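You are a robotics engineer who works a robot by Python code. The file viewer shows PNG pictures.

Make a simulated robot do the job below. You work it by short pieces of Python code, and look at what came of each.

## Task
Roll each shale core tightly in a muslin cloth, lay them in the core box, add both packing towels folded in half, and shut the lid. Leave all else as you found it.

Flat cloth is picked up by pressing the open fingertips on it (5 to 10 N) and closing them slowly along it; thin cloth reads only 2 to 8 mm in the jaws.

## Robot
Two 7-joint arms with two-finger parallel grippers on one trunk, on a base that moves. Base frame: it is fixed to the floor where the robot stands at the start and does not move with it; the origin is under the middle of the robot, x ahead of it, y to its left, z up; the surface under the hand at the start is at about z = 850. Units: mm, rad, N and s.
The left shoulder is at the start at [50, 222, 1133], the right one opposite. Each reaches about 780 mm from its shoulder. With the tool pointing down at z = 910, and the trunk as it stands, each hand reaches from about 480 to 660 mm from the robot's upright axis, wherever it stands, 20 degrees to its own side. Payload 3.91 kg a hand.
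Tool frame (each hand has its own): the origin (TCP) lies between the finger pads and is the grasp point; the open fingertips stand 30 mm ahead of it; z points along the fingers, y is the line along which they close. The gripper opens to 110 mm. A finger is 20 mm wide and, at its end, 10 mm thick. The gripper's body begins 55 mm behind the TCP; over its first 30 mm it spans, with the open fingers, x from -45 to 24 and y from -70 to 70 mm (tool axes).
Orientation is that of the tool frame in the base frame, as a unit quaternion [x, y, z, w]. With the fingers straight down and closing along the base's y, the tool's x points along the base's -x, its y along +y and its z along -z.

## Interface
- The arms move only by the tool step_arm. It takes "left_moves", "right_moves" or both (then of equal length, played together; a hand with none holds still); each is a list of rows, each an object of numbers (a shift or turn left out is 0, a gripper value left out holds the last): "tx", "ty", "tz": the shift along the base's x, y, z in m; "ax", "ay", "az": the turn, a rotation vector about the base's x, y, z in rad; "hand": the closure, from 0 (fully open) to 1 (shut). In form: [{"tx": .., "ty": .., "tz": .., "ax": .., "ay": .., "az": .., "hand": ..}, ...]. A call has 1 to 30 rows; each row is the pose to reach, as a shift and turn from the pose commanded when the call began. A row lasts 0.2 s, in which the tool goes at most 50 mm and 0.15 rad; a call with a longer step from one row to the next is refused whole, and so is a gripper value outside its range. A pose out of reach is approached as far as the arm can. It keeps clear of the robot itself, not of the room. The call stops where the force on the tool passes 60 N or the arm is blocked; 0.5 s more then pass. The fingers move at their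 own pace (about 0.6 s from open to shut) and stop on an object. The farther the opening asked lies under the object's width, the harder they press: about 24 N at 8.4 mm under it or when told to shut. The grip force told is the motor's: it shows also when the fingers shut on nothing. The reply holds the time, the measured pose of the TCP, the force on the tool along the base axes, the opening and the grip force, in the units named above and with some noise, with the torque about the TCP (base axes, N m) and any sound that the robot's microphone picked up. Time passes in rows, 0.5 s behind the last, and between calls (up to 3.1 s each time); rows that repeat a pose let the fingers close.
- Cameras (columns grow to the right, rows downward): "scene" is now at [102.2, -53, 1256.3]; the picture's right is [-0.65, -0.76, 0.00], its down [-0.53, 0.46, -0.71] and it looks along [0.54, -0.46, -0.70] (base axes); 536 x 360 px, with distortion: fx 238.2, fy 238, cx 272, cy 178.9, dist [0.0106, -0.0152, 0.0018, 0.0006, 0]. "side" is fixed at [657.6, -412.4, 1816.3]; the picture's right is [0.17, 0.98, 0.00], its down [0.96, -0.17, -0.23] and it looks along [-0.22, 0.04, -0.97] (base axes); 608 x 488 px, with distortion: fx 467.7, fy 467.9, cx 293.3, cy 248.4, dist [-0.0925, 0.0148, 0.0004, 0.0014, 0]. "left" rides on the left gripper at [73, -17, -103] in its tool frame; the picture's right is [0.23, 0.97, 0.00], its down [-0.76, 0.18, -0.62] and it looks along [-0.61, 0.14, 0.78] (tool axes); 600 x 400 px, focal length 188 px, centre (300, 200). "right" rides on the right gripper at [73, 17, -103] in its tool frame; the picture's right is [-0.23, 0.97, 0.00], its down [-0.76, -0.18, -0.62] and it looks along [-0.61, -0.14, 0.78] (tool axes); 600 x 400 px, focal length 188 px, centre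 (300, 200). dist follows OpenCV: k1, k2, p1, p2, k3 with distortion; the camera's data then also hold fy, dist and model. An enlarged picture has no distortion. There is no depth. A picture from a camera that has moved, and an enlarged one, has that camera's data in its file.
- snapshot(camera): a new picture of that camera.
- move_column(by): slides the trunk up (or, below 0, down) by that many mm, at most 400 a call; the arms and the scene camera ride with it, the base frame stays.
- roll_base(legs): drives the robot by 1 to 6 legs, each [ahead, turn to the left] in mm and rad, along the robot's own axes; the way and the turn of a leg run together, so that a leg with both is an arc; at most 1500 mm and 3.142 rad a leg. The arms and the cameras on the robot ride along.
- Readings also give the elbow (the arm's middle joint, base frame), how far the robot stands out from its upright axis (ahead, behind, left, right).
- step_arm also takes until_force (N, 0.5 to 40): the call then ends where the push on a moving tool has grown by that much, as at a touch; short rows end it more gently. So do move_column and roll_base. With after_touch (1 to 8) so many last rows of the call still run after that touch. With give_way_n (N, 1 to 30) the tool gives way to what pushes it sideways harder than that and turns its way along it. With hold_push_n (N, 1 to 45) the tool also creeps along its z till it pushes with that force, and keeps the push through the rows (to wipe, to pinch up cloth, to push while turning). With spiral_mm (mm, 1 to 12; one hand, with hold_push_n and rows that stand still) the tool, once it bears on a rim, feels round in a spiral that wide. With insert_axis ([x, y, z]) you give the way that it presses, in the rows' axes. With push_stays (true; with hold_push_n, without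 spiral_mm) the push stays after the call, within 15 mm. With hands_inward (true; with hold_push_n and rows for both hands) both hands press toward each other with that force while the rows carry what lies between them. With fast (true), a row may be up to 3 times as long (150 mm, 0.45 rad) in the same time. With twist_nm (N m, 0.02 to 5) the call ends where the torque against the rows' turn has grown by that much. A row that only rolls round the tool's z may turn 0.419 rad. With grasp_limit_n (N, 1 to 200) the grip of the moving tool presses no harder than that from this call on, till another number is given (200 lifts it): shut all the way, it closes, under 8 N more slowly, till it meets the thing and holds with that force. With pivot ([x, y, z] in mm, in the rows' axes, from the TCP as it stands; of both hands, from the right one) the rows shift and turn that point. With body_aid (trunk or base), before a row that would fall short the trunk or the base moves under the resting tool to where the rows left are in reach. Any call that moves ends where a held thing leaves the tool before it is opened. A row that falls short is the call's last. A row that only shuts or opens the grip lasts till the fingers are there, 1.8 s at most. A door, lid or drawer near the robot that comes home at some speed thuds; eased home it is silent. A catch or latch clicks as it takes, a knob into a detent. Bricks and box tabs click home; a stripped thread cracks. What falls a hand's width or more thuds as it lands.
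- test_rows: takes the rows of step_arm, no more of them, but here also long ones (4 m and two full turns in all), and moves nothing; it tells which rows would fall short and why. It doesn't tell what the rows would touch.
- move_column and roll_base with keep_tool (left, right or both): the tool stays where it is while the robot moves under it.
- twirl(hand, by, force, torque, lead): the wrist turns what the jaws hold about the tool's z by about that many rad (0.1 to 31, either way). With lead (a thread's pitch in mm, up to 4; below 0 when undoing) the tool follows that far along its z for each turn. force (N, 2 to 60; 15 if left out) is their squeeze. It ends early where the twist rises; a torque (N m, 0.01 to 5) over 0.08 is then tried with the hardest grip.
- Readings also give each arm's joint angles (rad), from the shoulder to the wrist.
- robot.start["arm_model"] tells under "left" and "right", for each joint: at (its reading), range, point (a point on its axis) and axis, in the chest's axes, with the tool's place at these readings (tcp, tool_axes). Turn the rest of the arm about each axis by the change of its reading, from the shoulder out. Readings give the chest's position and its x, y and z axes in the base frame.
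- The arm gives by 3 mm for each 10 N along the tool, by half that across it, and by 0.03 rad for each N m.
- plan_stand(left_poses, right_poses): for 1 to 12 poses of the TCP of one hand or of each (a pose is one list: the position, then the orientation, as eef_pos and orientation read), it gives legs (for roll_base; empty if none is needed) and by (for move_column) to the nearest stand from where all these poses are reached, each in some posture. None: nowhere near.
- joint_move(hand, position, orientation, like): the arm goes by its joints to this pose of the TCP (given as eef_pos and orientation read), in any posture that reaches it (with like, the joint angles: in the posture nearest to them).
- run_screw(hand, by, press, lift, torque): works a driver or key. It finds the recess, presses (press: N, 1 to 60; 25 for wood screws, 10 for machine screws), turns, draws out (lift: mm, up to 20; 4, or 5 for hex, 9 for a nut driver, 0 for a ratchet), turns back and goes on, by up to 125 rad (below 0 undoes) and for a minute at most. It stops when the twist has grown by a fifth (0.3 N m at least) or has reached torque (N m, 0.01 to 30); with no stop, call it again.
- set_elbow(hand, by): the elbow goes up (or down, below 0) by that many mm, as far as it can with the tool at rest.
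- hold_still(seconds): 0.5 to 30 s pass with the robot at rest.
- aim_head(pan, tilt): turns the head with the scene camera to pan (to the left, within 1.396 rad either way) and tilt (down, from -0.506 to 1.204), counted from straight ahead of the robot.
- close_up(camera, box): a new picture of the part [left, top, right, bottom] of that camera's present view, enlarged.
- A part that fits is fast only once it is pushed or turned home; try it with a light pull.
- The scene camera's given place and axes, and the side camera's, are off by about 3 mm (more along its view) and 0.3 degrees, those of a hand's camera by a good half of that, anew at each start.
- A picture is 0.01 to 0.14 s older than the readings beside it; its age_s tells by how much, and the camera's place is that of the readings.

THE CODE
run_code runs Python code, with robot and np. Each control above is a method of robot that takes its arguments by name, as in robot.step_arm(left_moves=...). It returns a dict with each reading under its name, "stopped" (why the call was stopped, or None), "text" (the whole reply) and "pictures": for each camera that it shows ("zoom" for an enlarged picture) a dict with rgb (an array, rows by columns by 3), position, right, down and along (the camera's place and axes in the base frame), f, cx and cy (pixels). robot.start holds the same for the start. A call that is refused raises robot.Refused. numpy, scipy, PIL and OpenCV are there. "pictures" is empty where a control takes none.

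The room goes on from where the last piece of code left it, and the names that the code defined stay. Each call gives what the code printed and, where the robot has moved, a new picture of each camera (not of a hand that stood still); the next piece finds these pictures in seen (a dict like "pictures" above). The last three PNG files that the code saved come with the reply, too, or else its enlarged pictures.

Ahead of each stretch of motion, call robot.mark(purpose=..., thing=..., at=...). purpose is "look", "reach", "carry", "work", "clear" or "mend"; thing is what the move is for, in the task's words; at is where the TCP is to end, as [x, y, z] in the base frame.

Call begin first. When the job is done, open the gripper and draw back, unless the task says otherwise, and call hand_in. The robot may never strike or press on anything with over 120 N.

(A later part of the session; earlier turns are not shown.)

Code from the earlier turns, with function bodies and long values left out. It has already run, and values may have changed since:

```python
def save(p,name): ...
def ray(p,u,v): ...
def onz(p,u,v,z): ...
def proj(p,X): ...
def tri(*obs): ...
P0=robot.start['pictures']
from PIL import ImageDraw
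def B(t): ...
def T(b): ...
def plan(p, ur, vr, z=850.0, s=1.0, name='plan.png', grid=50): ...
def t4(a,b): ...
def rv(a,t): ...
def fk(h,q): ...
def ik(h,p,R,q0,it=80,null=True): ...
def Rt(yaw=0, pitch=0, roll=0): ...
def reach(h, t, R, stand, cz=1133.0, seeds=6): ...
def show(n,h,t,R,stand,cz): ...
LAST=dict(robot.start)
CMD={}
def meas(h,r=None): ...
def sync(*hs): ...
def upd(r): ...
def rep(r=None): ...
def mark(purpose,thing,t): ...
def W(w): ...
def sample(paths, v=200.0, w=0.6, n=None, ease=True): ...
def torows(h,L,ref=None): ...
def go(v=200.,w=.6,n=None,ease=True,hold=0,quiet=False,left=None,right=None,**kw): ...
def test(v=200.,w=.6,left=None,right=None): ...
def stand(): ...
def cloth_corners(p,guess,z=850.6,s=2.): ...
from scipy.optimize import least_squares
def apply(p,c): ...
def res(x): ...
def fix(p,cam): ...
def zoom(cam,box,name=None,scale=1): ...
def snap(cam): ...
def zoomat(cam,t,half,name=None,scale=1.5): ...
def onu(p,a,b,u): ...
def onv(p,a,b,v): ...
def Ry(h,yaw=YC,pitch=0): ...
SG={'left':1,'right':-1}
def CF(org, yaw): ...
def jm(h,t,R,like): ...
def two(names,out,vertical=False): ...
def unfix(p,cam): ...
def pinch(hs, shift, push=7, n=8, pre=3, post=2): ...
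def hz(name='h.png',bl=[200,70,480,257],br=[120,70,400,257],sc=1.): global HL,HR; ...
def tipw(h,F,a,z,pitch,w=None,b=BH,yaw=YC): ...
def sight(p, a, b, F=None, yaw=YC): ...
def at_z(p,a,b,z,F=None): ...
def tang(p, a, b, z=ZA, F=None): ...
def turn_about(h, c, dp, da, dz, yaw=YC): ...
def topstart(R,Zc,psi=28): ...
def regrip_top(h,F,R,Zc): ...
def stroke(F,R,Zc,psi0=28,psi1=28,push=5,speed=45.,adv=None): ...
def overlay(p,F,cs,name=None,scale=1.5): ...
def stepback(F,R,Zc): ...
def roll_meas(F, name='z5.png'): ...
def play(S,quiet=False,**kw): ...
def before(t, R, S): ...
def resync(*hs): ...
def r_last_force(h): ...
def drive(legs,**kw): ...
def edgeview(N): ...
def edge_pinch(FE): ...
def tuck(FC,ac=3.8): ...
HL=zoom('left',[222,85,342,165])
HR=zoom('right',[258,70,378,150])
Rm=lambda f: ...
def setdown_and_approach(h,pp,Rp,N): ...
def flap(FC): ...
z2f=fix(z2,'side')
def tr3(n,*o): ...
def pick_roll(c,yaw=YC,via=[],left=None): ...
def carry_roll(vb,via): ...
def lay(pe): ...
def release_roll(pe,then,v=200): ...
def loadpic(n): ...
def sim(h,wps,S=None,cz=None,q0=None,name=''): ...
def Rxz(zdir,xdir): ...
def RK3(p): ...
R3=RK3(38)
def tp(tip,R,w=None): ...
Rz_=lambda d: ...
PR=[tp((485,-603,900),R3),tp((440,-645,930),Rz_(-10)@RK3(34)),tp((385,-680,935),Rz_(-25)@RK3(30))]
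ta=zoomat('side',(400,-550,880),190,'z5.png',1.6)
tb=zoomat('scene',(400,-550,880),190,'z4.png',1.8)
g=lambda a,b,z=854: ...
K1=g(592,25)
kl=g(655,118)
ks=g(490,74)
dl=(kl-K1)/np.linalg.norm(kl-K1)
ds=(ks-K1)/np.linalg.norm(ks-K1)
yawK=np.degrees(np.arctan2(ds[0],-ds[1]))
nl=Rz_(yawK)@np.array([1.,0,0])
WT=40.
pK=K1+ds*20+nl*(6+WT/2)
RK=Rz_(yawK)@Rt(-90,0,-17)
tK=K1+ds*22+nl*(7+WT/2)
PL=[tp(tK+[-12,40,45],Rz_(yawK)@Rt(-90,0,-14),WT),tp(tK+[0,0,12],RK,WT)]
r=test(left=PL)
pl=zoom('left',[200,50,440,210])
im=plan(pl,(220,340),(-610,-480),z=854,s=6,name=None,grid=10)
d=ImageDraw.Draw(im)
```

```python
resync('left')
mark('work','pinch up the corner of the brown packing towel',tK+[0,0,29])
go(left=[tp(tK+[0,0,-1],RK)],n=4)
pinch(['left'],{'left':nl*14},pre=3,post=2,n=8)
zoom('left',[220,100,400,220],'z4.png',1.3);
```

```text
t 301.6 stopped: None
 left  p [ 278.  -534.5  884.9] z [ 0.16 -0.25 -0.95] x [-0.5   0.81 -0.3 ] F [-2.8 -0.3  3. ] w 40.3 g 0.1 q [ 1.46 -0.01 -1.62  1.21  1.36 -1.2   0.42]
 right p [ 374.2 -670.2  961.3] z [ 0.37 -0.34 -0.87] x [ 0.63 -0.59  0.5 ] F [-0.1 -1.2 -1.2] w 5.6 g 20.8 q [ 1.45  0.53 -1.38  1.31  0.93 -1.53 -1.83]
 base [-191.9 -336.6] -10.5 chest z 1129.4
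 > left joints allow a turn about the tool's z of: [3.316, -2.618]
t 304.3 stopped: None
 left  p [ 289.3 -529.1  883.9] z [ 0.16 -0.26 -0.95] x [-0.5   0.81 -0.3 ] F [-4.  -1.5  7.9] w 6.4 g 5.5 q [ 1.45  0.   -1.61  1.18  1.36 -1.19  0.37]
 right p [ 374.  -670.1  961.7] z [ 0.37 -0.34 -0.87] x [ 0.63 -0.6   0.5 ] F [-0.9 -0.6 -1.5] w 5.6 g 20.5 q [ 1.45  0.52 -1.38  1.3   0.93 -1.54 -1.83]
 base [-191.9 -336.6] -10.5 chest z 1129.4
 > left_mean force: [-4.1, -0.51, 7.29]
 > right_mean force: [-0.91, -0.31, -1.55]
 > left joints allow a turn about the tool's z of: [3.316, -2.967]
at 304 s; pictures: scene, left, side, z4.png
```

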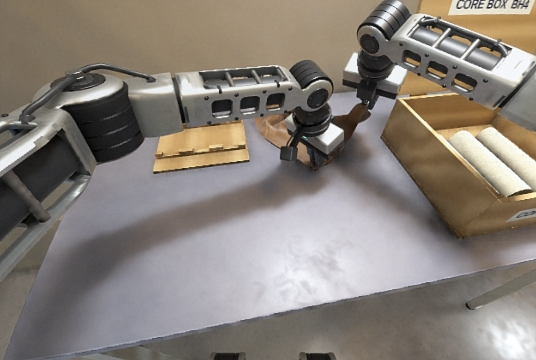

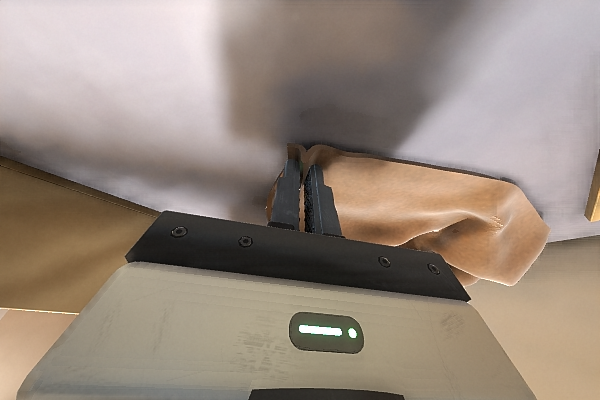

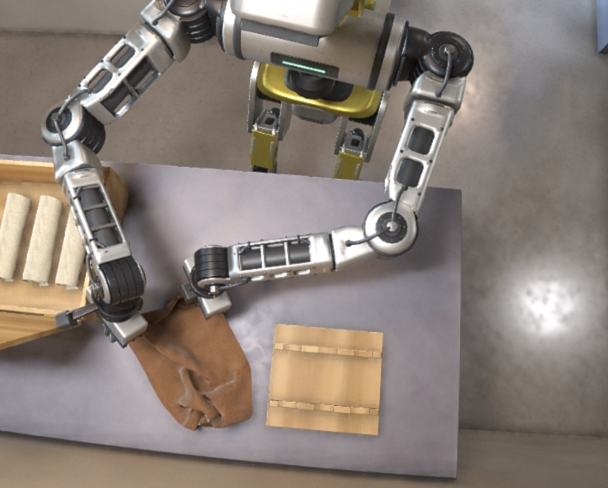

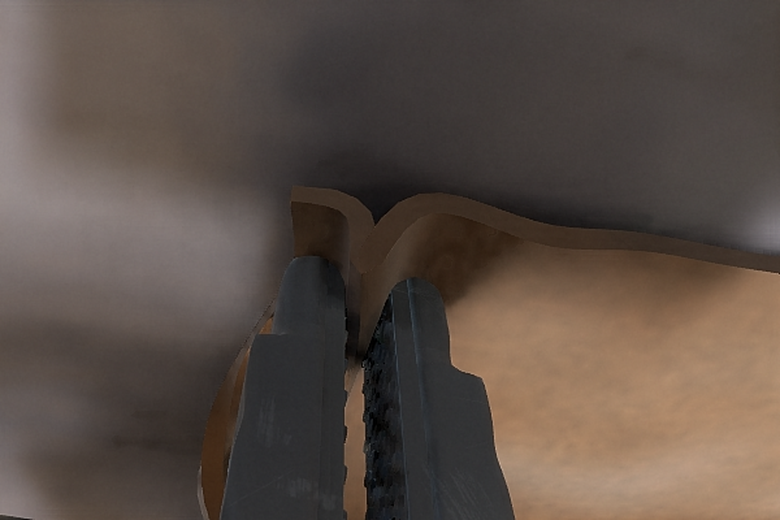

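```python
print([onv(z2f,a,b,-730).round(1) for a,b in[(212,340),(212,349),(0,398),(0,410)]])
p=snap('scene');print([onv(p,a,b,-730).round(1) for a,b in[(399,95),(420,0)]])
p0=fix(P0['scene'],'scene');print([onv(p0,a,b,-730).round(1) for a,b in[(392,5)]])
print(LAST['left_gripper_width'],LAST['left_grasp_force'])
```

```text
[array([ 363.7, -730. ,  964.1]), array([ 372.8, -730. ,  960.3]), array([ 424., -730., 1257.]), array([ 431.9, -730. , 1254.2])]
[array([ 353.9, -730. ,  972.6]), array([ 403.8, -730. , 1139.5])]
[array([ 302.6, -730. , 1151.2])]
6.4 5.5
at 304 s; pictures: none, as the robot has not moved
```

```python
import itertools
LID=[np.radians(101.6)]
def hand_pts(h,p,R,w=110):
    cy=-17 if h=='left' else 17
    pts=[(x,y,z) for x in(-24,24) for y in(-70,0,70) for z in(-55,-105)]+[(-46,y,z) for y in(-22,22) for z in(-62,-105)]
    pts+=[(x,cy+y,z) for x,z in[(62,-112),(85,-92),(102,-112),(80,-132)] for y in(-19,19)]
    pts+=[(50*np.cos(a),50*np.sin(a),z) for a in np.arange(0,6.28,.785) for z in(-125,-190,-235)]
    return p+np.array(pts)@R.T
def boxdist(P,lo,hi):
    d=np.maximum(np.array(lo)-P,P-np.array(hi));return np.linalg.norm(np.maximum(d,0),axis=1)+np.minimum(d.max(1),0)
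def clear(h,p,R):
    P=hand_pts(h,p,R);a=LID[0];e=np.array([-np.cos(a),0,np.sin(a)]);n=np.array([np.sin(a),0,np.cos(a)]);Q=P-[361,0,965.5]
    L=np.stack([Q@e,P[:,1],Q@n],1);d={'lid':boxdist(L,(0,-1060,0),(303,-730,12)).min()}
    d['box']=min(boxdist(P,lo,hi).min() for lo,hi in[((58,-1060,850),(67,-730,964)),((349,-1060,850),(358,-730,964)),((58,-739,850),(358,-730,964)),((58,-1060,850),(358,-1051,964))])
    d['table']=P[:,2].min()-850;d['wall']=600-P[:,0].max();return d
def check(v=200,w=.6,**paths):
    S=sample(paths,v,w)
    for h in S:
        ds=[clear(h,p,R) for p,R,_ in S[h]];print(h,{k:round(min(d[k] for d in ds)) for k in ds[0]})
    if len(S)==2:
        print('hands',round(min(np.linalg.norm(hand_pts('left',a[0],a[1])[:,None]-hand_pts('right',b[0],b[1])[None],axis=2).min() for a,b in zip(S['left'],S['right']))))
    r=test(v=v,w=w,**paths);return 'every row' in r['text']
PL=[tp((293,-525,890),Rz_(yawK)@Rt(-90,0,-15)),tp((295,-475,985),Rz_(18)@Rt(-90,18,-8)),tp((305,-432,1130),Ry('left',4,42)),tp((310,-415,1325),Ry('left',0,62))]
PR=[tp((372,-672,955),Rz_(-30)@RK3(27)),tp((335,-655,1020),Rz_(28)@Rt(90,24,-12)),tp((315,-640,1140),Ry('right',6,44)),tp((310,-633,1325),Ry('right',0,62))]
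assert check(left=PL,right=PR)
mark('work','spread the brown packing towel',PL[-1][0])
go(left=PL,right=PR,v=[70,150,180,180],hold=3);
```

```text
left {'lid': 187, 'box': 162, 'table': 92, 'wall': 246}
right {'lid': 26, 'box': 63, 'table': 151, 'wall': 185}
hands 36
16 rows: every row is in reach
t 308.8 stopped: None
 left  p [ 282.5 -415.2 1339.7] z [ 0.89 -0.01 -0.47] x [ 0.01  1.   -0.01] F [-1.5 -2.7 -1.5] w 5.6 g 3.3 q [ 2.36  0.17 -1.49  1.45  1.23 -1.71 -0.21]
 right p [ 283.5 -632.8 1339.6] z [ 0.88  0.   -0.47] x [ 0. -1. -0.] F [ 0.3  3.1 -1.2] w 5.3 g 19.5 q [ 1.85  0.69 -0.85  1.64  1.12 -1.63 -0.96]
 base [-191.9 -336.6] -10.5 chest z 1130.3
 > left_mean force: [-2.27, -2.24, -1.11]
 > right_mean force: [1.34, 2.86, -1.16]
 > left joints allow a turn about the tool's z of: [2.793, -3.316]
 > right joints allow a turn about the tool's z of: [4.189, -2.094]
at 309 s; pictures: scene, right, left, side
```

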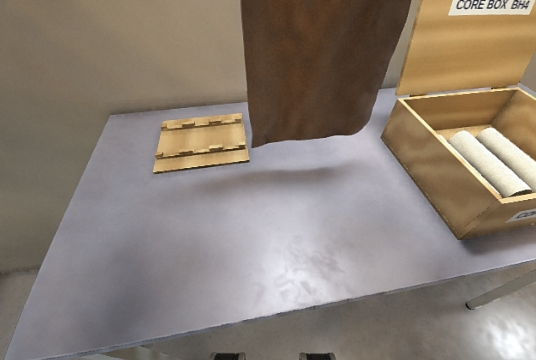

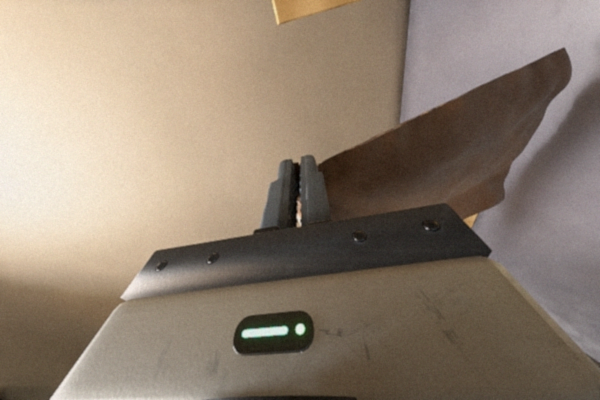

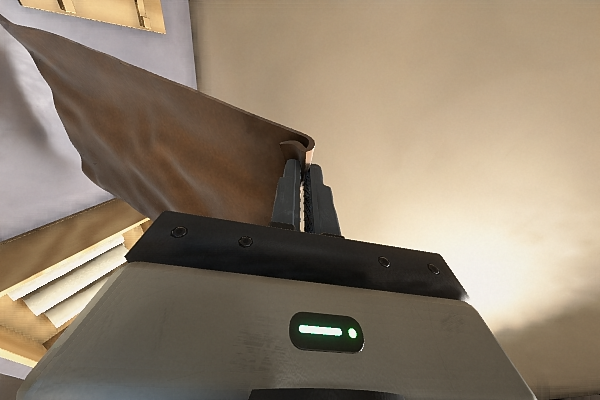

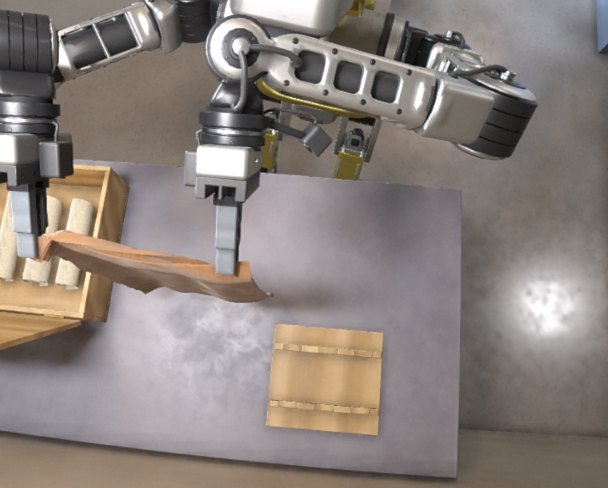

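```python
hz(bl=[230,100,380,200],br=[240,110,390,210])
ta=zoom('side',[0,180,300,330],'z5.png',1.9)
tb=zoom('scene',[220,0,430,160],'z4.png',1.8)
```

```text
at 313 s; pictures: h.png, z5.png, z4.png
```

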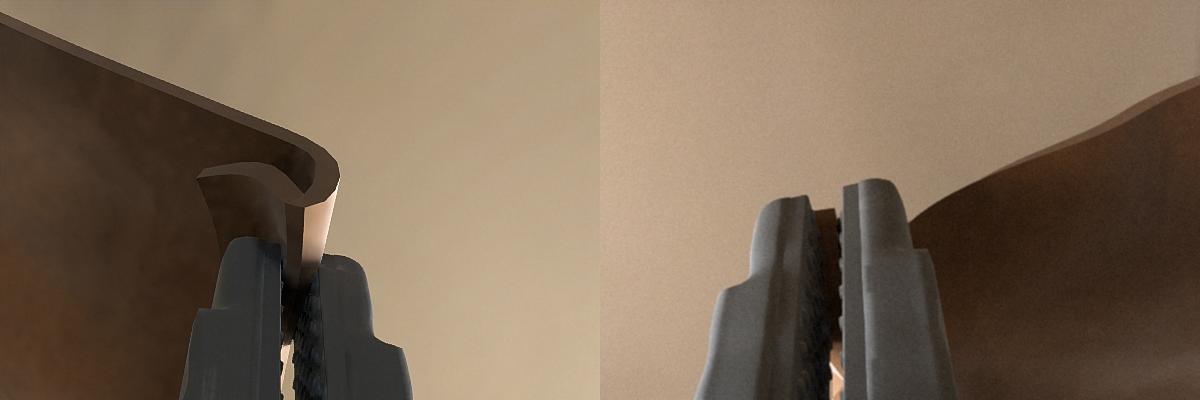

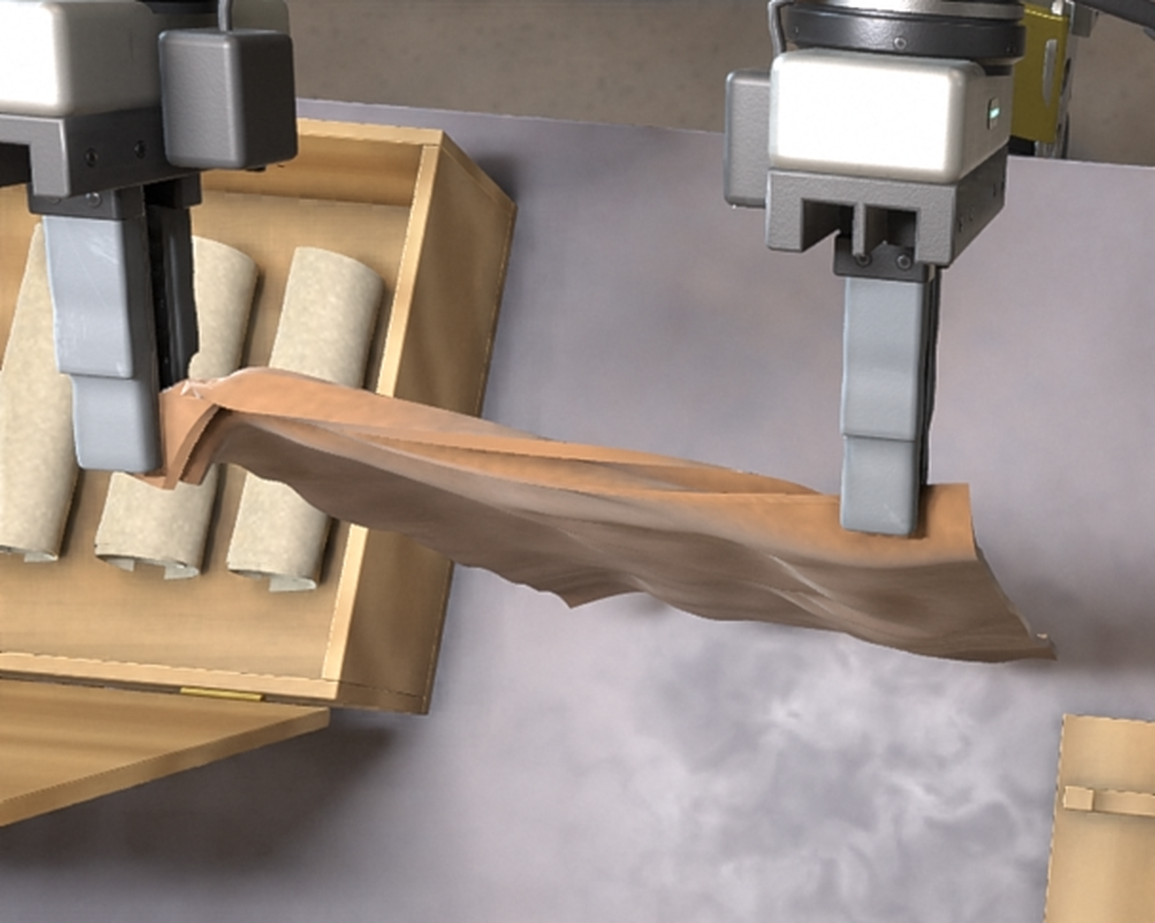

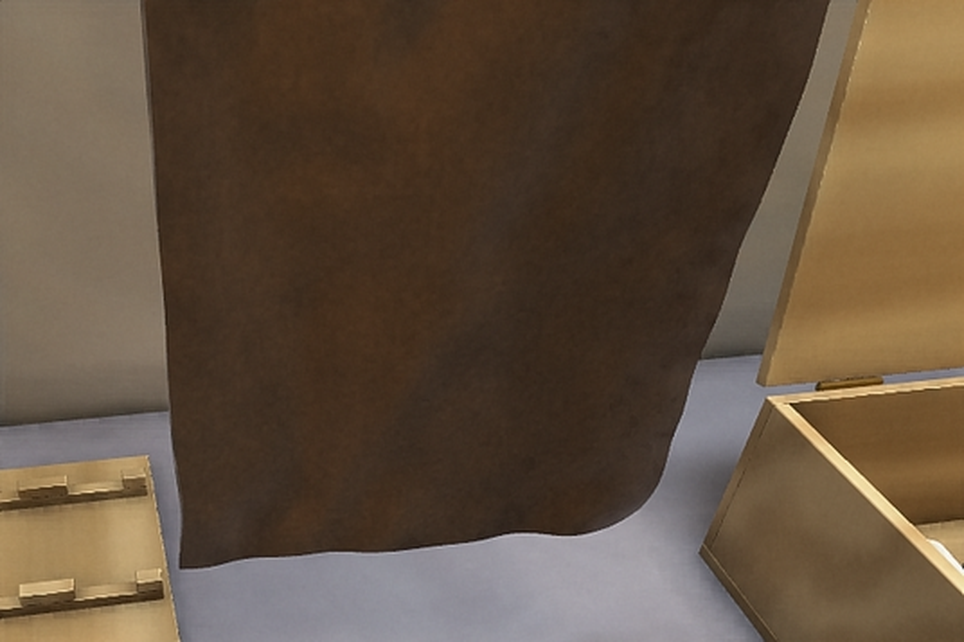

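```python
pl=snap('left');pr=snap('right')
tr3('bottom left',(ta,1055/1.9,657/1.9),(tb,181/1.8,568/1.8))
tr3('bottom left2',(ta,1055/1.9,657/1.9),(pr,504,203))
tr3('bottom right',(ta,571/1.9,606/1.9),(pr,565,48))
tr3('top left corner',(ta,968/1.9,486/1.9),(HL,305,205))
for a,b in[(181,568),(350,553),(520,533),(580,535),(655,495),(742,245),(826,0),(145,0)]: print((a,b),onu(tb,a/1.8,b/1.8,300).round(0))
SB=(-200,-1040,9)
qR=np.array(LAST['right_joint angles']);qL=np.array(LAST['left_joint angles'])
for h,sg in SG.items():
    v=-895+107*sg
    sim(h,[tp((200,v,1445),Ry(h,0,62)),tp((115,v,1340),Ry(h,0,55)),tp((230,v,1230),Ry(h,0,50)),tp((320,v,1130),Ry(h,0,40)),tp((230,v,1070),Ry(h,0,20)),tp((120,v,935),Ry(h,0,0))],SB)
```

```text
bottom left [ 304.9 -382.8  931.1] [0.5, 0.5]
bottom left2 [ 290.5 -376.8  933.2] [15.6, 15.6]
bottom right [ 299.2 -627.   943.6] [2.7, 2.7]
top left corner [ 297.1 -391.3 1329.1] [0.5, 0.5]
(181, 568) [ 300. -383.  935.]
(350, 553) [ 300. -473.  932.]
(520, 533) [ 300. -567.  932.]
(580, 535) [ 300. -603.  926.]
(655, 495) [ 300. -640.  947.]
(742, 245) [ 300. -638. 1078.]
(826, 0) [ 300. -636. 1164.]
(145, 0) [ 300. -387. 1173.]
Traceback (most recent call last):
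  File "code82", line 12, in <module>
    sim(h,[tp((200,v,1445),Ry(h,0,62)),tp((115,v,1340),Ry(h,0,55)),tp((230,v,1230),Ry(h,0,50)),tp((320,v,1130),Ry(h,0,40)),tp((230,v,1070),Ry(h,0,20)),tp((120,v,935),Ry(h,0,0))],SB)
    ~~~^^^^^^^^^^^^^^^^^^^^^^^^^^^^^^^^^^^^^^^^^^^^^^^^^^^^^^^^^^^^^^^^^^^^^^^^^^^^^^^^^^^^^^^^^^^^^^^^^^^^^^^^^^^^^^^^^^^^^^^^^^^^^^^^^^^^^^^^^^^^^^^^^^^^^^^^^^^^^^^^^^^^^^^^^^^^^^
  File "code72", line 4, in sim
    for t,R in wps:
        ^^^
ValueError: too many values to unpack (expected 2)
at 313 s; pictures: none, as the robot has not moved
```

```python
resync()
VT={'left':-437.,'right':-650.}
def both(pts,vv,w=None): return {h:[tp((u,vv[h],z),Ry(h,0,p),w) for u,z,p in pts] for h in SG}
P=both([(400,1312,62),(468,1278,62)],VT);assert check(**P)
mark('work','spread the brown packing towel',(62,-543,892))
go(v=140,hold=2,quiet=True,**P)
P=both([(450,1238,60),(335,1138,50),(205,1008,32),(105,910,12),(66,872,3)],VT);assert check(v=150,**P)
go(v=[80,150,150,130,80],hold=1,**P);
ta=zoomat('side',(250,-530,855),320,'z5.png',1.6)
hz(bl=[200,60,440,220],br=[160,60,400,220])
```

```text
left {'lid': 254, 'box': 397, 'table': 406, 'wall': 174}
right {'lid': 82, 'box': 297, 'table': 406, 'wall': 174}
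hands 113
7 rows: every row is in reach
left {'lid': 253, 'box': 247, 'table': 103, 'wall': 177}
right {'lid': 74, 'box': 30, 'table': 103, 'wall': 177}
hands 113
21 rows: every row is in reach
t 321.6 stopped: None
 left  p [  65.1 -436.4  901. ] z [ 0.05  0.01 -1.  ] x [0.   1.   0.01] F [-0.6 -0.7  0.3] w 5.6 g 3.0 q [ 1.52  0.07 -1.68  2.01  1.44 -1.52  0.56]
 right p [  64.7 -650.4  901.2] z [ 0.06 -0.01 -1.  ] x [-0.   -1.    0.01] F [-0.7  1.1  0. ] w 5.3 g 19.5 q [ 1.    1.28 -1.13  2.38  1.34 -1.58 -0.69]
 base [-191.9 -336.6] -10.5 chest z 1132.1
 > left joints allow a turn about the tool's z of: [3.491, -2.618]
 > right joints allow a turn about the tool's z of: [3.665, -2.269]
at 322 s; pictures: scene, right, left, side, z5.png, h.png
```

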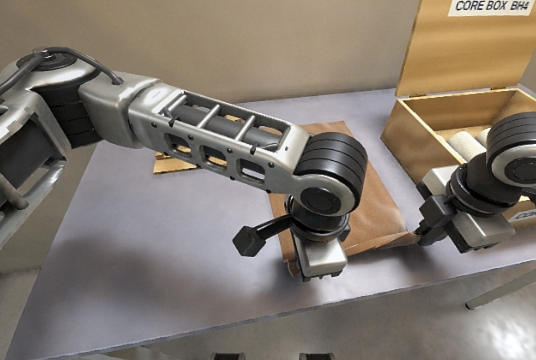

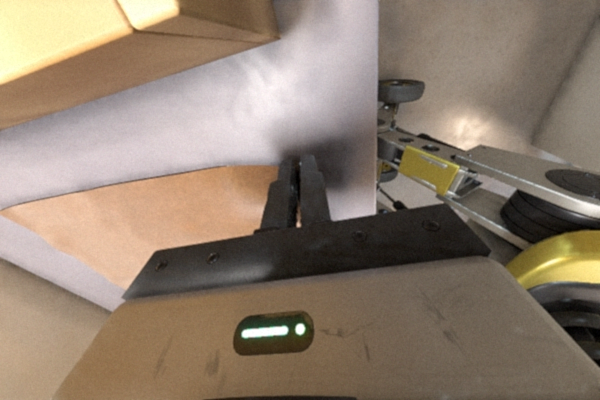

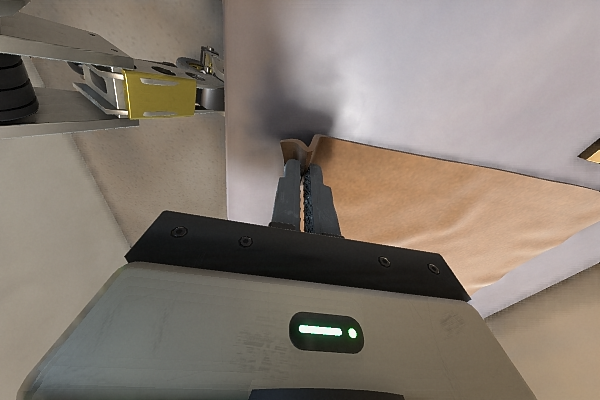

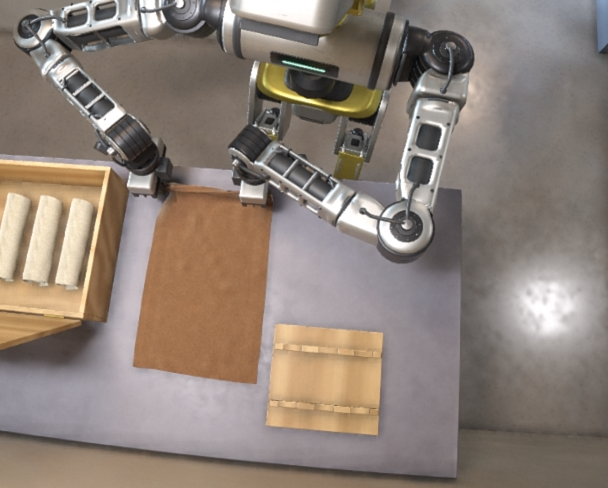

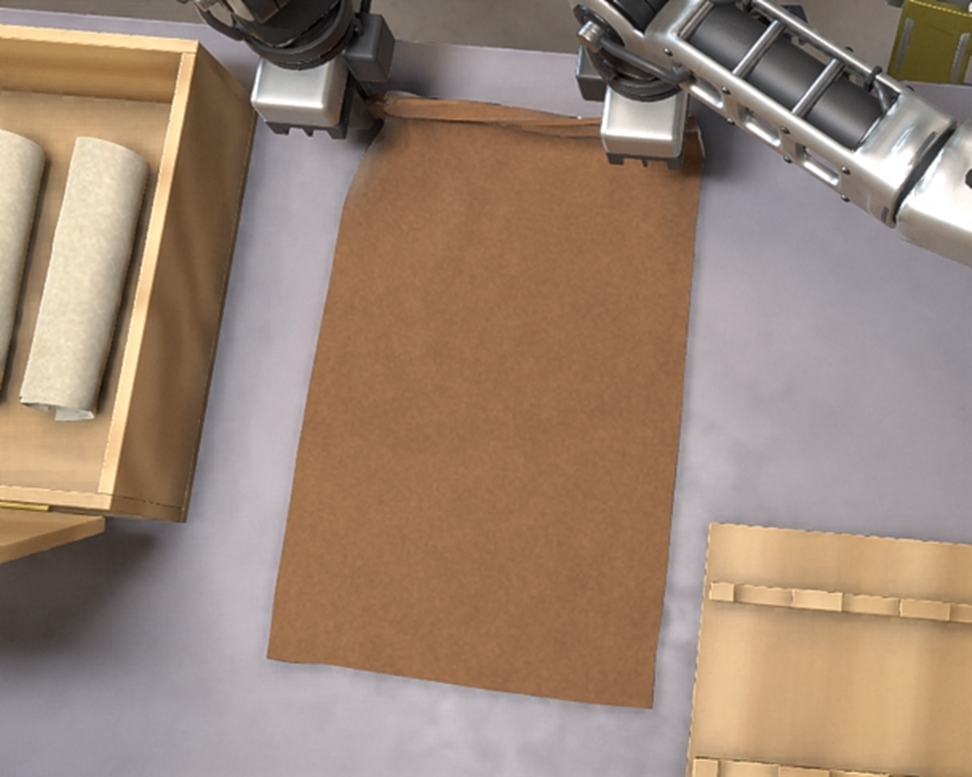

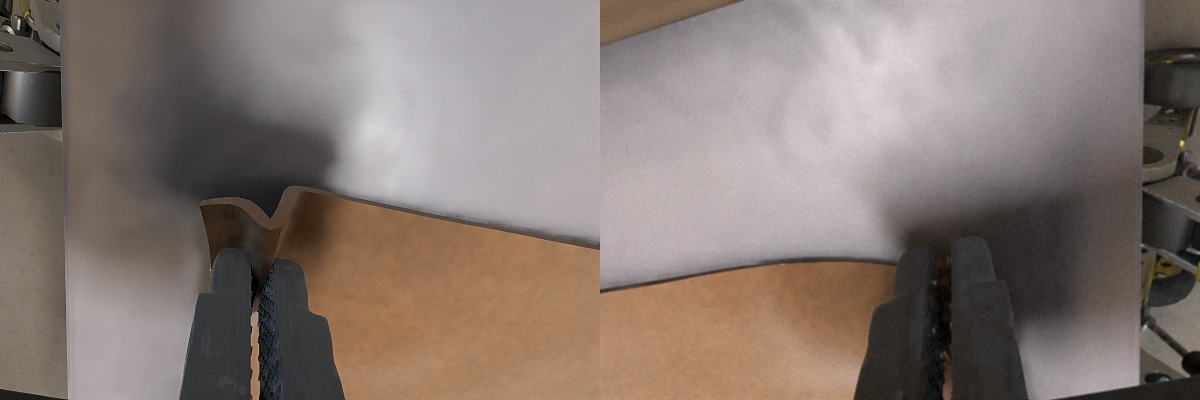

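```python
mark('clear','brown packing towel',(150,-543,960))
P={h:[tp((48,VT[h],868),Ry(h),44),tp((44,VT[h],900),Ry(h),44),tp((130,VT[h]+(0 if h=='left' else 12),925),Ry(h),44)] for h in SG};assert check(**P)
go(v=[30,90,150],**P);
ta=zoomat('side',(250,-530,855),320);plan(ta,(-20,500),(-700,-360),z=854,s=2,name='p1.png',grid=20);
hz(bl=[100,60,400,260],br=[200,60,500,260])
```

```text
left {'lid': 315, 'box': 247, 'table': 102, 'wall': 399}
right {'lid': 180, 'box': 27, 'table': 102, 'wall': 399}
hands 101
7 rows: every row is in reach
t 324.1 stopped: None
 left  p [ 131.  -436.5  954. ] z [-0.01 -0.   -1.  ] x [ 0.02  1.   -0.  ] F [-2.9 -0.1  0.2] w 44.2 g 0.0 q [ 1.6   0.17 -1.56  1.84  1.61 -1.58  0.26]
 right p [ 130.1 -638.7  954.2] z [ 0.01 -0.01 -1.  ] x [-0.02 -1.    0.01] F [-1.6  0.3  0.4] w 43.7 g 0.1 q [ 1.21  1.02 -1.1   2.12  1.49 -1.8  -0.69]
 base [-191.9 -336.6] -10.5 chest z 1130.4
 > left joints allow a turn about the tool's z of: [3.142, -2.793]
 > right joints allow a turn about the tool's z of: [3.665, -2.269]
at 324 s; pictures: scene, right, left, side, p1.png, h.png
```

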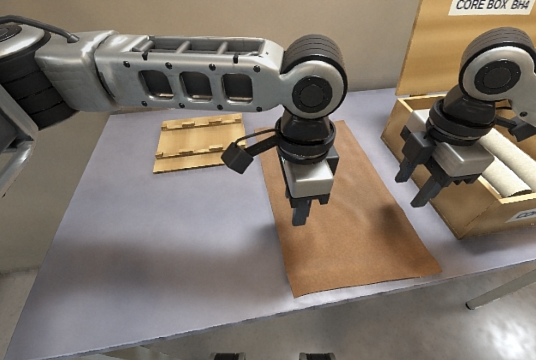

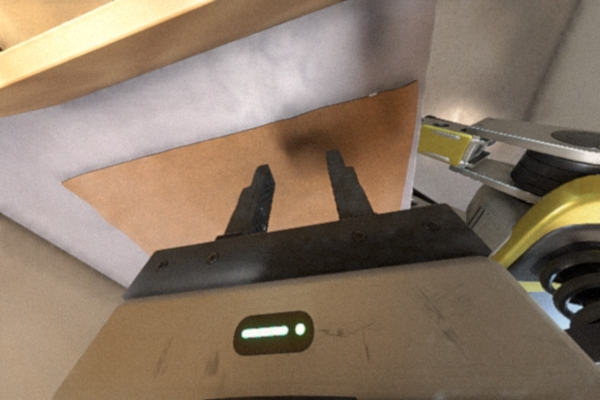

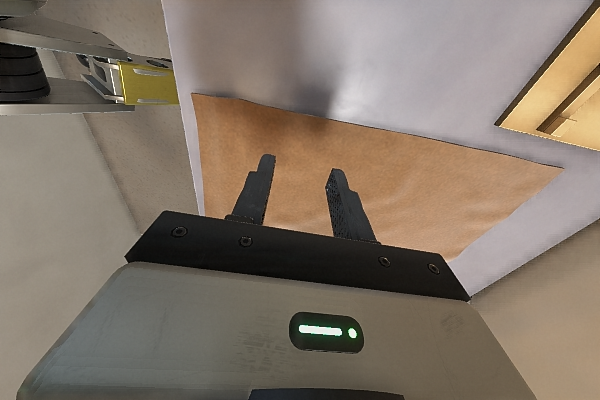

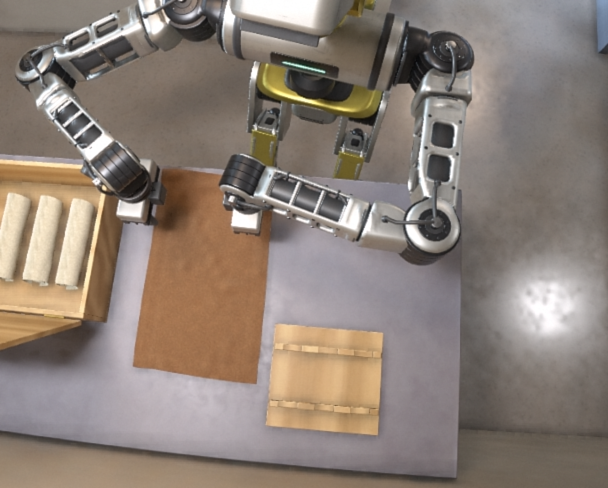

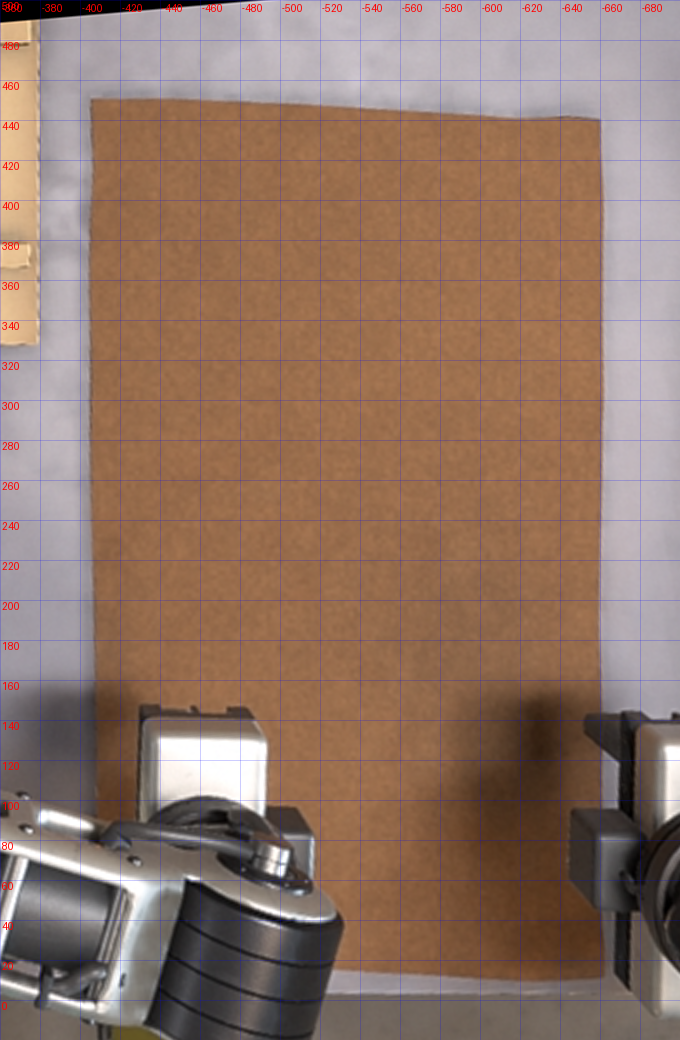

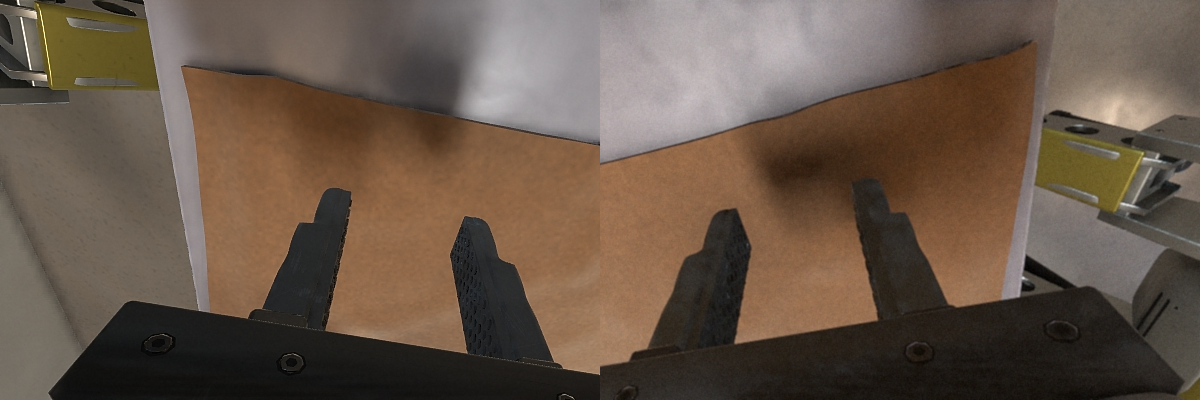

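```python
nl_=T(onz(HL,183,68,854));nr_=T(onz(HR,433,42,854));fl_=T(onz(snap('left'),564,168,854));fr_=T(onz(snap('right'),63,183,854));print(nl_,nr_,fl_,fr_)
ml=(np.array([450.5,-405])+nl_[:2])/2;mr=(np.array([440.3,-660.5])+np.array([10.8,-662]))/2;print(ml,mr)
def mid_pinch(ml,mr,inset=38,w=44,via=None,thing='brown packing towel'):
    d=(ml-mr)/np.linalg.norm(ml-mr);yaw=np.degrees(np.arctan2(-d[0],d[1]));c={'left':ml-d*inset,'right':mr+d*inset};print('yaw',yaw,c)
    mark('reach',thing,(*((ml+mr)/2),884))
    resync()
    P={h:(via[h] if via else [])+[((*c[h],910),Ry(h,yaw),w),((*c[h],883.5),Ry(h,yaw),w)] for h in SG};assert check(**P)
    go(v=[170]*(len(P['left'])-1)+[60],**P)
    mark('work','fold the '+thing+' in half',(*((ml+mr)/2),884))
    pinch(['left','right'],{h:np.zeros(3) for h in SG},n=7,pre=3,post=2)
    hz(bl=[200,80,420,227],br=[180,80,400,227]);return c,yaw
cT,yT=mid_pinch(ml,mr)
```

```text
[  18.56 -413.59  854.  ] [  12.95 -660.53  854.  ] [ 449.78 -405.98  854.  ] [ 444.29 -656.6   854.  ]
[ 234.53 -409.29] [ 225.55 -661.25]
yaw -2.041713189152446 {'left': array([ 233.18, -447.27]), 'right': array([ 226.9 , -623.27])}
left {'lid': 259, 'box': 236, 'table': 88, 'wall': 296}
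right {'lid': 104, 'box': 25, 'table': 88, 'wall': 302}
hands 76
6 rows: every row is in reach
t 326.1 stopped: None
 left  p [ 233.3 -447.   884. ] z [ 0.  0. -1.] x [0.03 1.   0.  ] F [-1.  -1.1  1.9] w 44.2 g 0.1 q [ 1.49  0.14 -1.65  1.45  1.5  -1.47 -0.1 ]
 right p [ 227.3 -623.4  884.5] z [-0.  0. -1.] x [-0.04 -1.   -0.  ] F [-1.4 -0.3  1.6] w 43.7 g 0.2 q [ 1.16  0.74 -1.2   1.69  1.29 -1.69 -0.84]
 base [-191.9 -336.6] -10.5 chest z 1129.8
 > left joints allow a turn about the tool's z of: [2.793, -3.142]
 > right joints allow a turn about the tool's z of: [4.014, -2.094]
t 333.6 stopped: None
 left  p [ 232.4 -447.4  883.1] z [ 0.01 -0.   -1.  ] x [ 0.03  1.   -0.  ] F [-1.7 -0.2  7.1] w 7.8 g 3.8 q [ 1.48  0.14 -1.65  1.45  1.49 -1.47 -0.1 ]
 right p [ 226.6 -622.9  883.7] z [ 0.01  0.   -1.  ] x [-0.04 -1.   -0.  ] F [-0.8  0.1  6.7] w 6.4 g 3.9 q [ 1.16  0.75 -1.19  1.7   1.28 -1.68 -0.84]
 base [-191.9 -336.6] -10.5 chest z 1129.8
 > left_mean force: [-1.44, 0.24, 6.76]
 > right_mean force: [-0.76, 0.36, 6.72]
 > left joints allow a turn about the tool's z of: [2.793, -3.142]
 > right joints allow a turn about the tool's z of: [4.014, -2.094]
at 334 s; pictures: scene, right, left, side, h.png
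```

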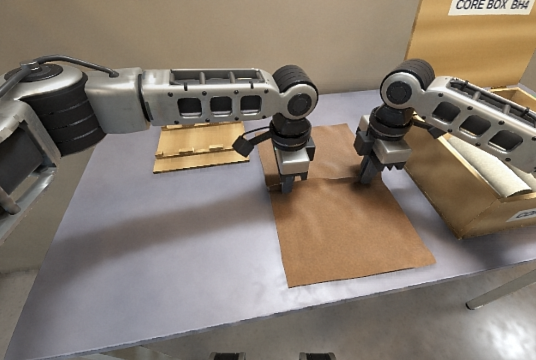

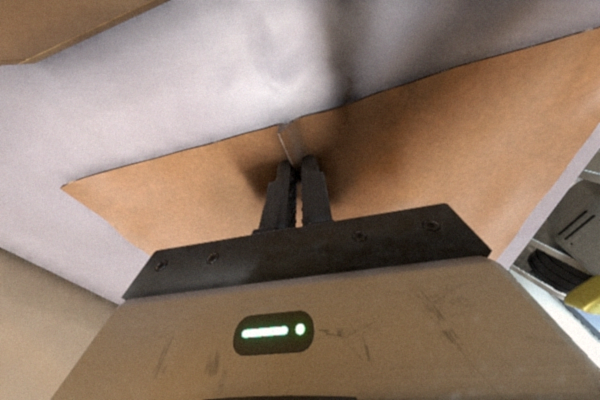

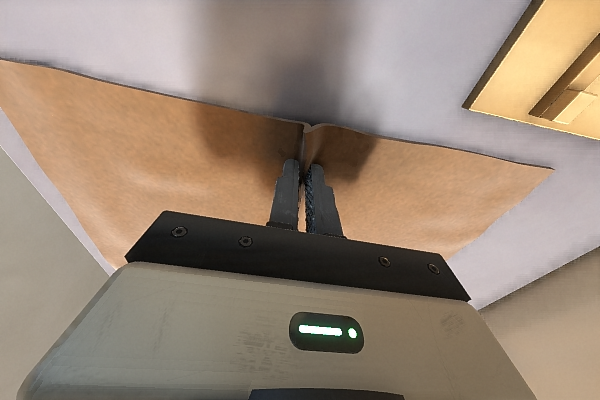

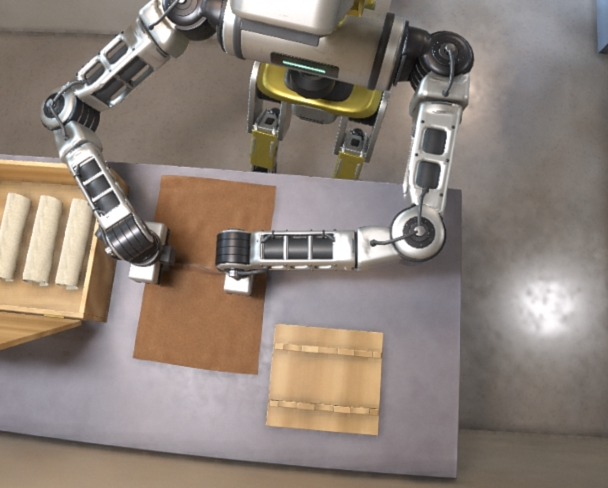

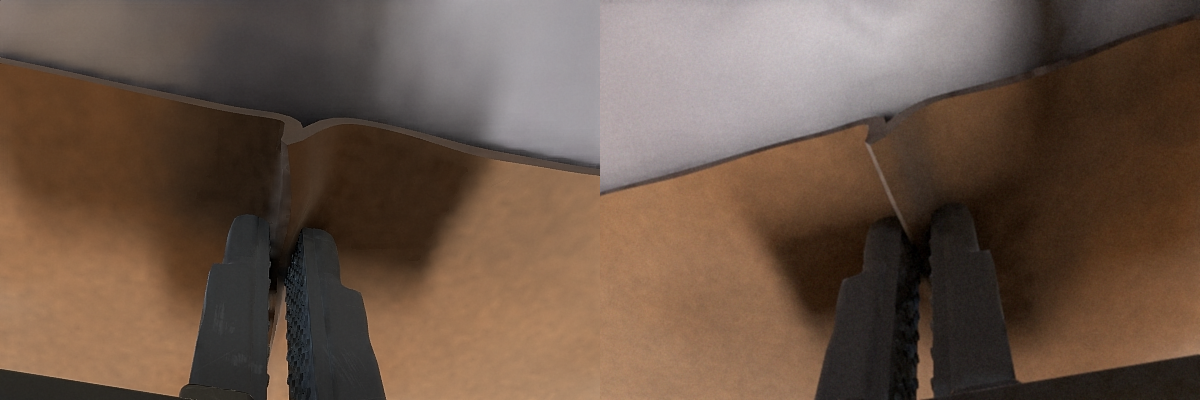

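```python
def midlift(c,yaw,pts):
    P={h:[] for h in SG};cm=(c['left']+c['right'])/2;hw=np.linalg.norm(c['left']-c['right'])/2-1
    for du,dv,z,p,f in pts:
        y=yaw*(1-f)
        for h in SG: P[h].append(tp(np.r_[cm+[du,dv],z]+Rz_(y)@[0,SG[h]*hw,0],Ry(h,y,p)))
    return P,hw
P,HW=midlift(cT,yT,[(0,0,900,0,0),(0,0,1060,15,.3),(0,0,1200,35,1)]);assert check(**P)
go(v=[70,150,150],hold=3,**P);
tb=zoomat('scene',(230,-535,1090),230,'z4.png',1.6)
hz(bl=[0,0,400,267],br=[200,0,600,267])
```

```text
left {'lid': 259, 'box': 236, 'table': 99, 'wall': 296}
right {'lid': 105, 'box': 32, 'table': 100, 'wall': 302}
hands 74
11 rows: every row is in reach
t 337.5 stopped: None
 left  p [ 212.6 -448.1 1223. ] z [ 0.58  0.   -0.82] x [0. 1. 0.] F [-1.3  0.3 -1.2] w 4.5 g 23.3 q [ 2.26  0.09 -1.48  1.52  1.63 -1.77  0.01]
 right p [ 212.8 -622.5 1223.2] z [ 0.57  0.   -0.82] x [-0. -1. -0.] F [-0.7 -0.4 -0.5] w 5.9 g 2.5 q [ 1.86  0.84 -1.03  1.85  1.51 -1.83 -0.76]
 base [-191.9 -336.6] -10.5 chest z 1130.6
 > left_mean force: [-1.32, 0.57, -0.99]
 > right_mean force: [-0.82, -0.07, -0.71]
 > left joints allow a turn about the tool's z of: [2.967, -2.967]
 > right joints allow a turn about the tool's z of: [3.665, -2.094]
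at 338 s; pictures: scene, right, left, side, z4.png, h.png
```

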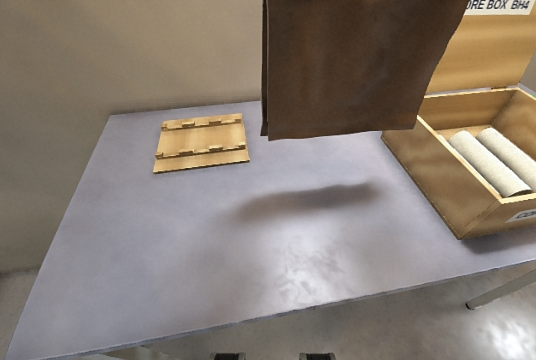

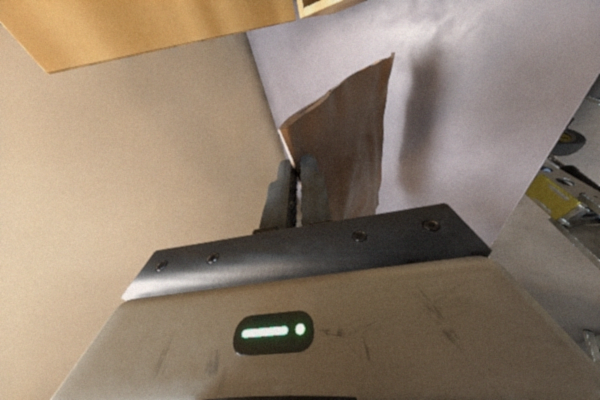

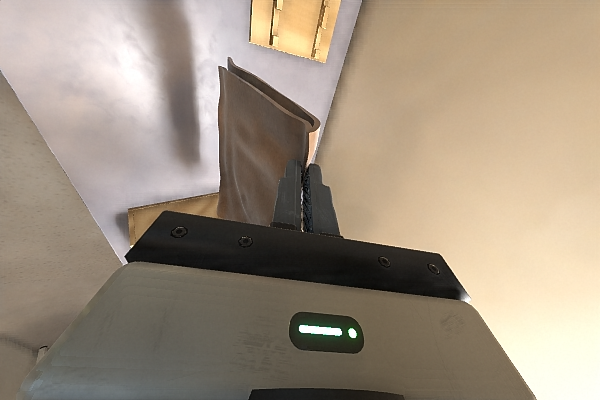

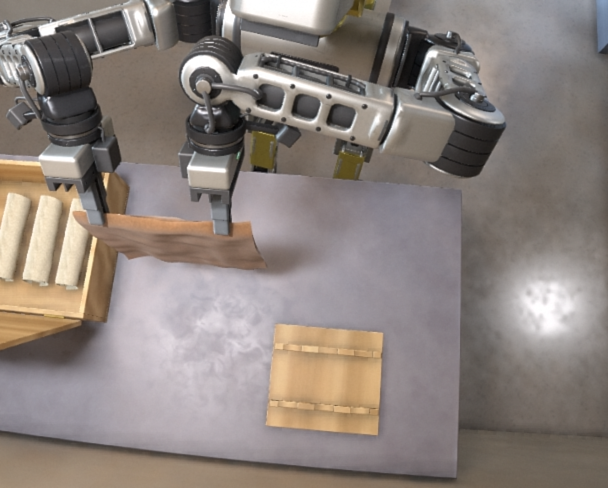

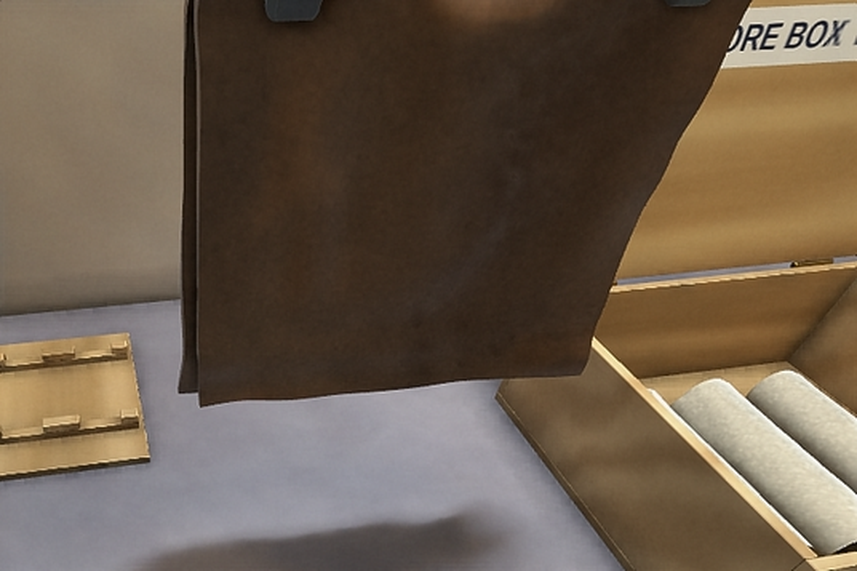

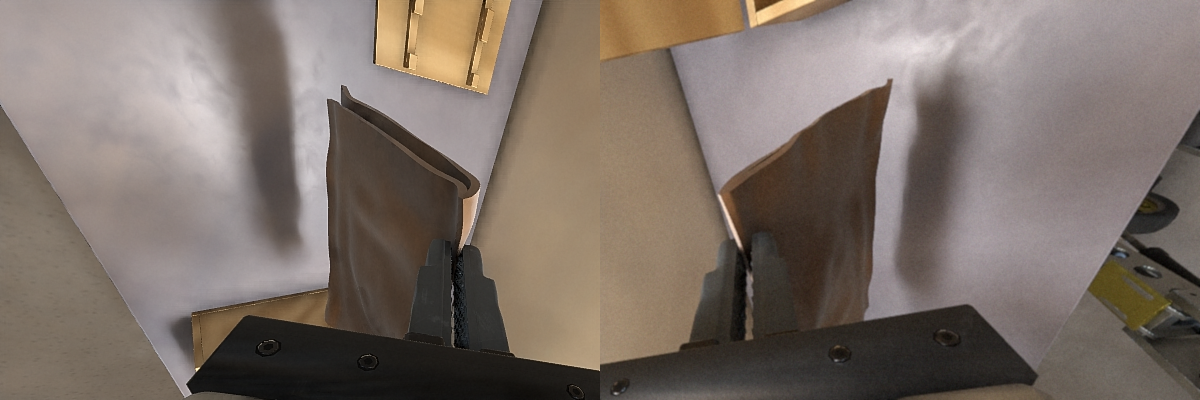

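```python
ta=zoom('side',[40,180,300,300])
tr3('near-left end',(tb,200/1.6,406/1.6),(HL,329,99));tr3('far-left end',(tb,179/1.6,392/1.6),(HL,343,86));tr3('near-right end',(tb,584/1.6,375/1.6),(HR,290,80))
def roll_sim(s,legs):
    x,y,a=s[0],s[1],np.radians(s[2]);out=[(x,y,a)]
    for d,t in legs:
        for k in range(20):
            x+=d/20*np.cos(a+t/40);y+=d/20*np.sin(a+t/40);a+=t/20;out.append((x,y,a))
    return np.array(out)
SB=(-215,-960,8)
def mk(x): return [[-70,x[0]],[x[1],0],[35,np.radians(SB[2]-stand()[2])-x[0]]]
so=least_squares(lambda x:roll_sim(stand(),mk(x))[-1][:2]-SB[:2],[-1.4,650]);legs=mk(so.x);print(legs)
tr_=roll_sim(stand(),legs);s0=stand();mn={}
for x,y,a in tr_:
    Rq=rv([0,0,1],a-np.radians(s0[2]))
    for h in SG:
        p,R=CMD[h];d=clear(h,np.array([x,y,0])+Rq@(p-[s0[0],s0[1],0]),Rq@R)
        for k in d: mn[k]=min(mn.get(k,1e9),d[k])
    mn['pelvis']=min(mn.get('pelvis',1e9),-max(x+px*np.cos(a)-py*np.sin(a) for px in(-130,120) for py in(-165,165)))
print(mn)
```

```text
near-left end [ 231.2 -410.8  988.7] [0.4, 0.4]
far-left end [ 242.1 -398.9  993.3] [0.4, 0.4]
near-right end [ 211.6 -663.5  996.4] [3.4, 3.4]
[[-70, np.float64(-1.39635592704458)], [np.float64(652.7698994209252), 0], [35, np.float64(1.7184375501529827)]]
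{'lid': np.float64(150.26739399452643), 'box': np.float64(265.4775732199912), 'table': np.float64(379.4775732199912), 'wall': np.float64(308.5418384618912), 'pelvis': np.float64(16.769232950002262)}
at 338 s; pictures: 445_zoom.png
```

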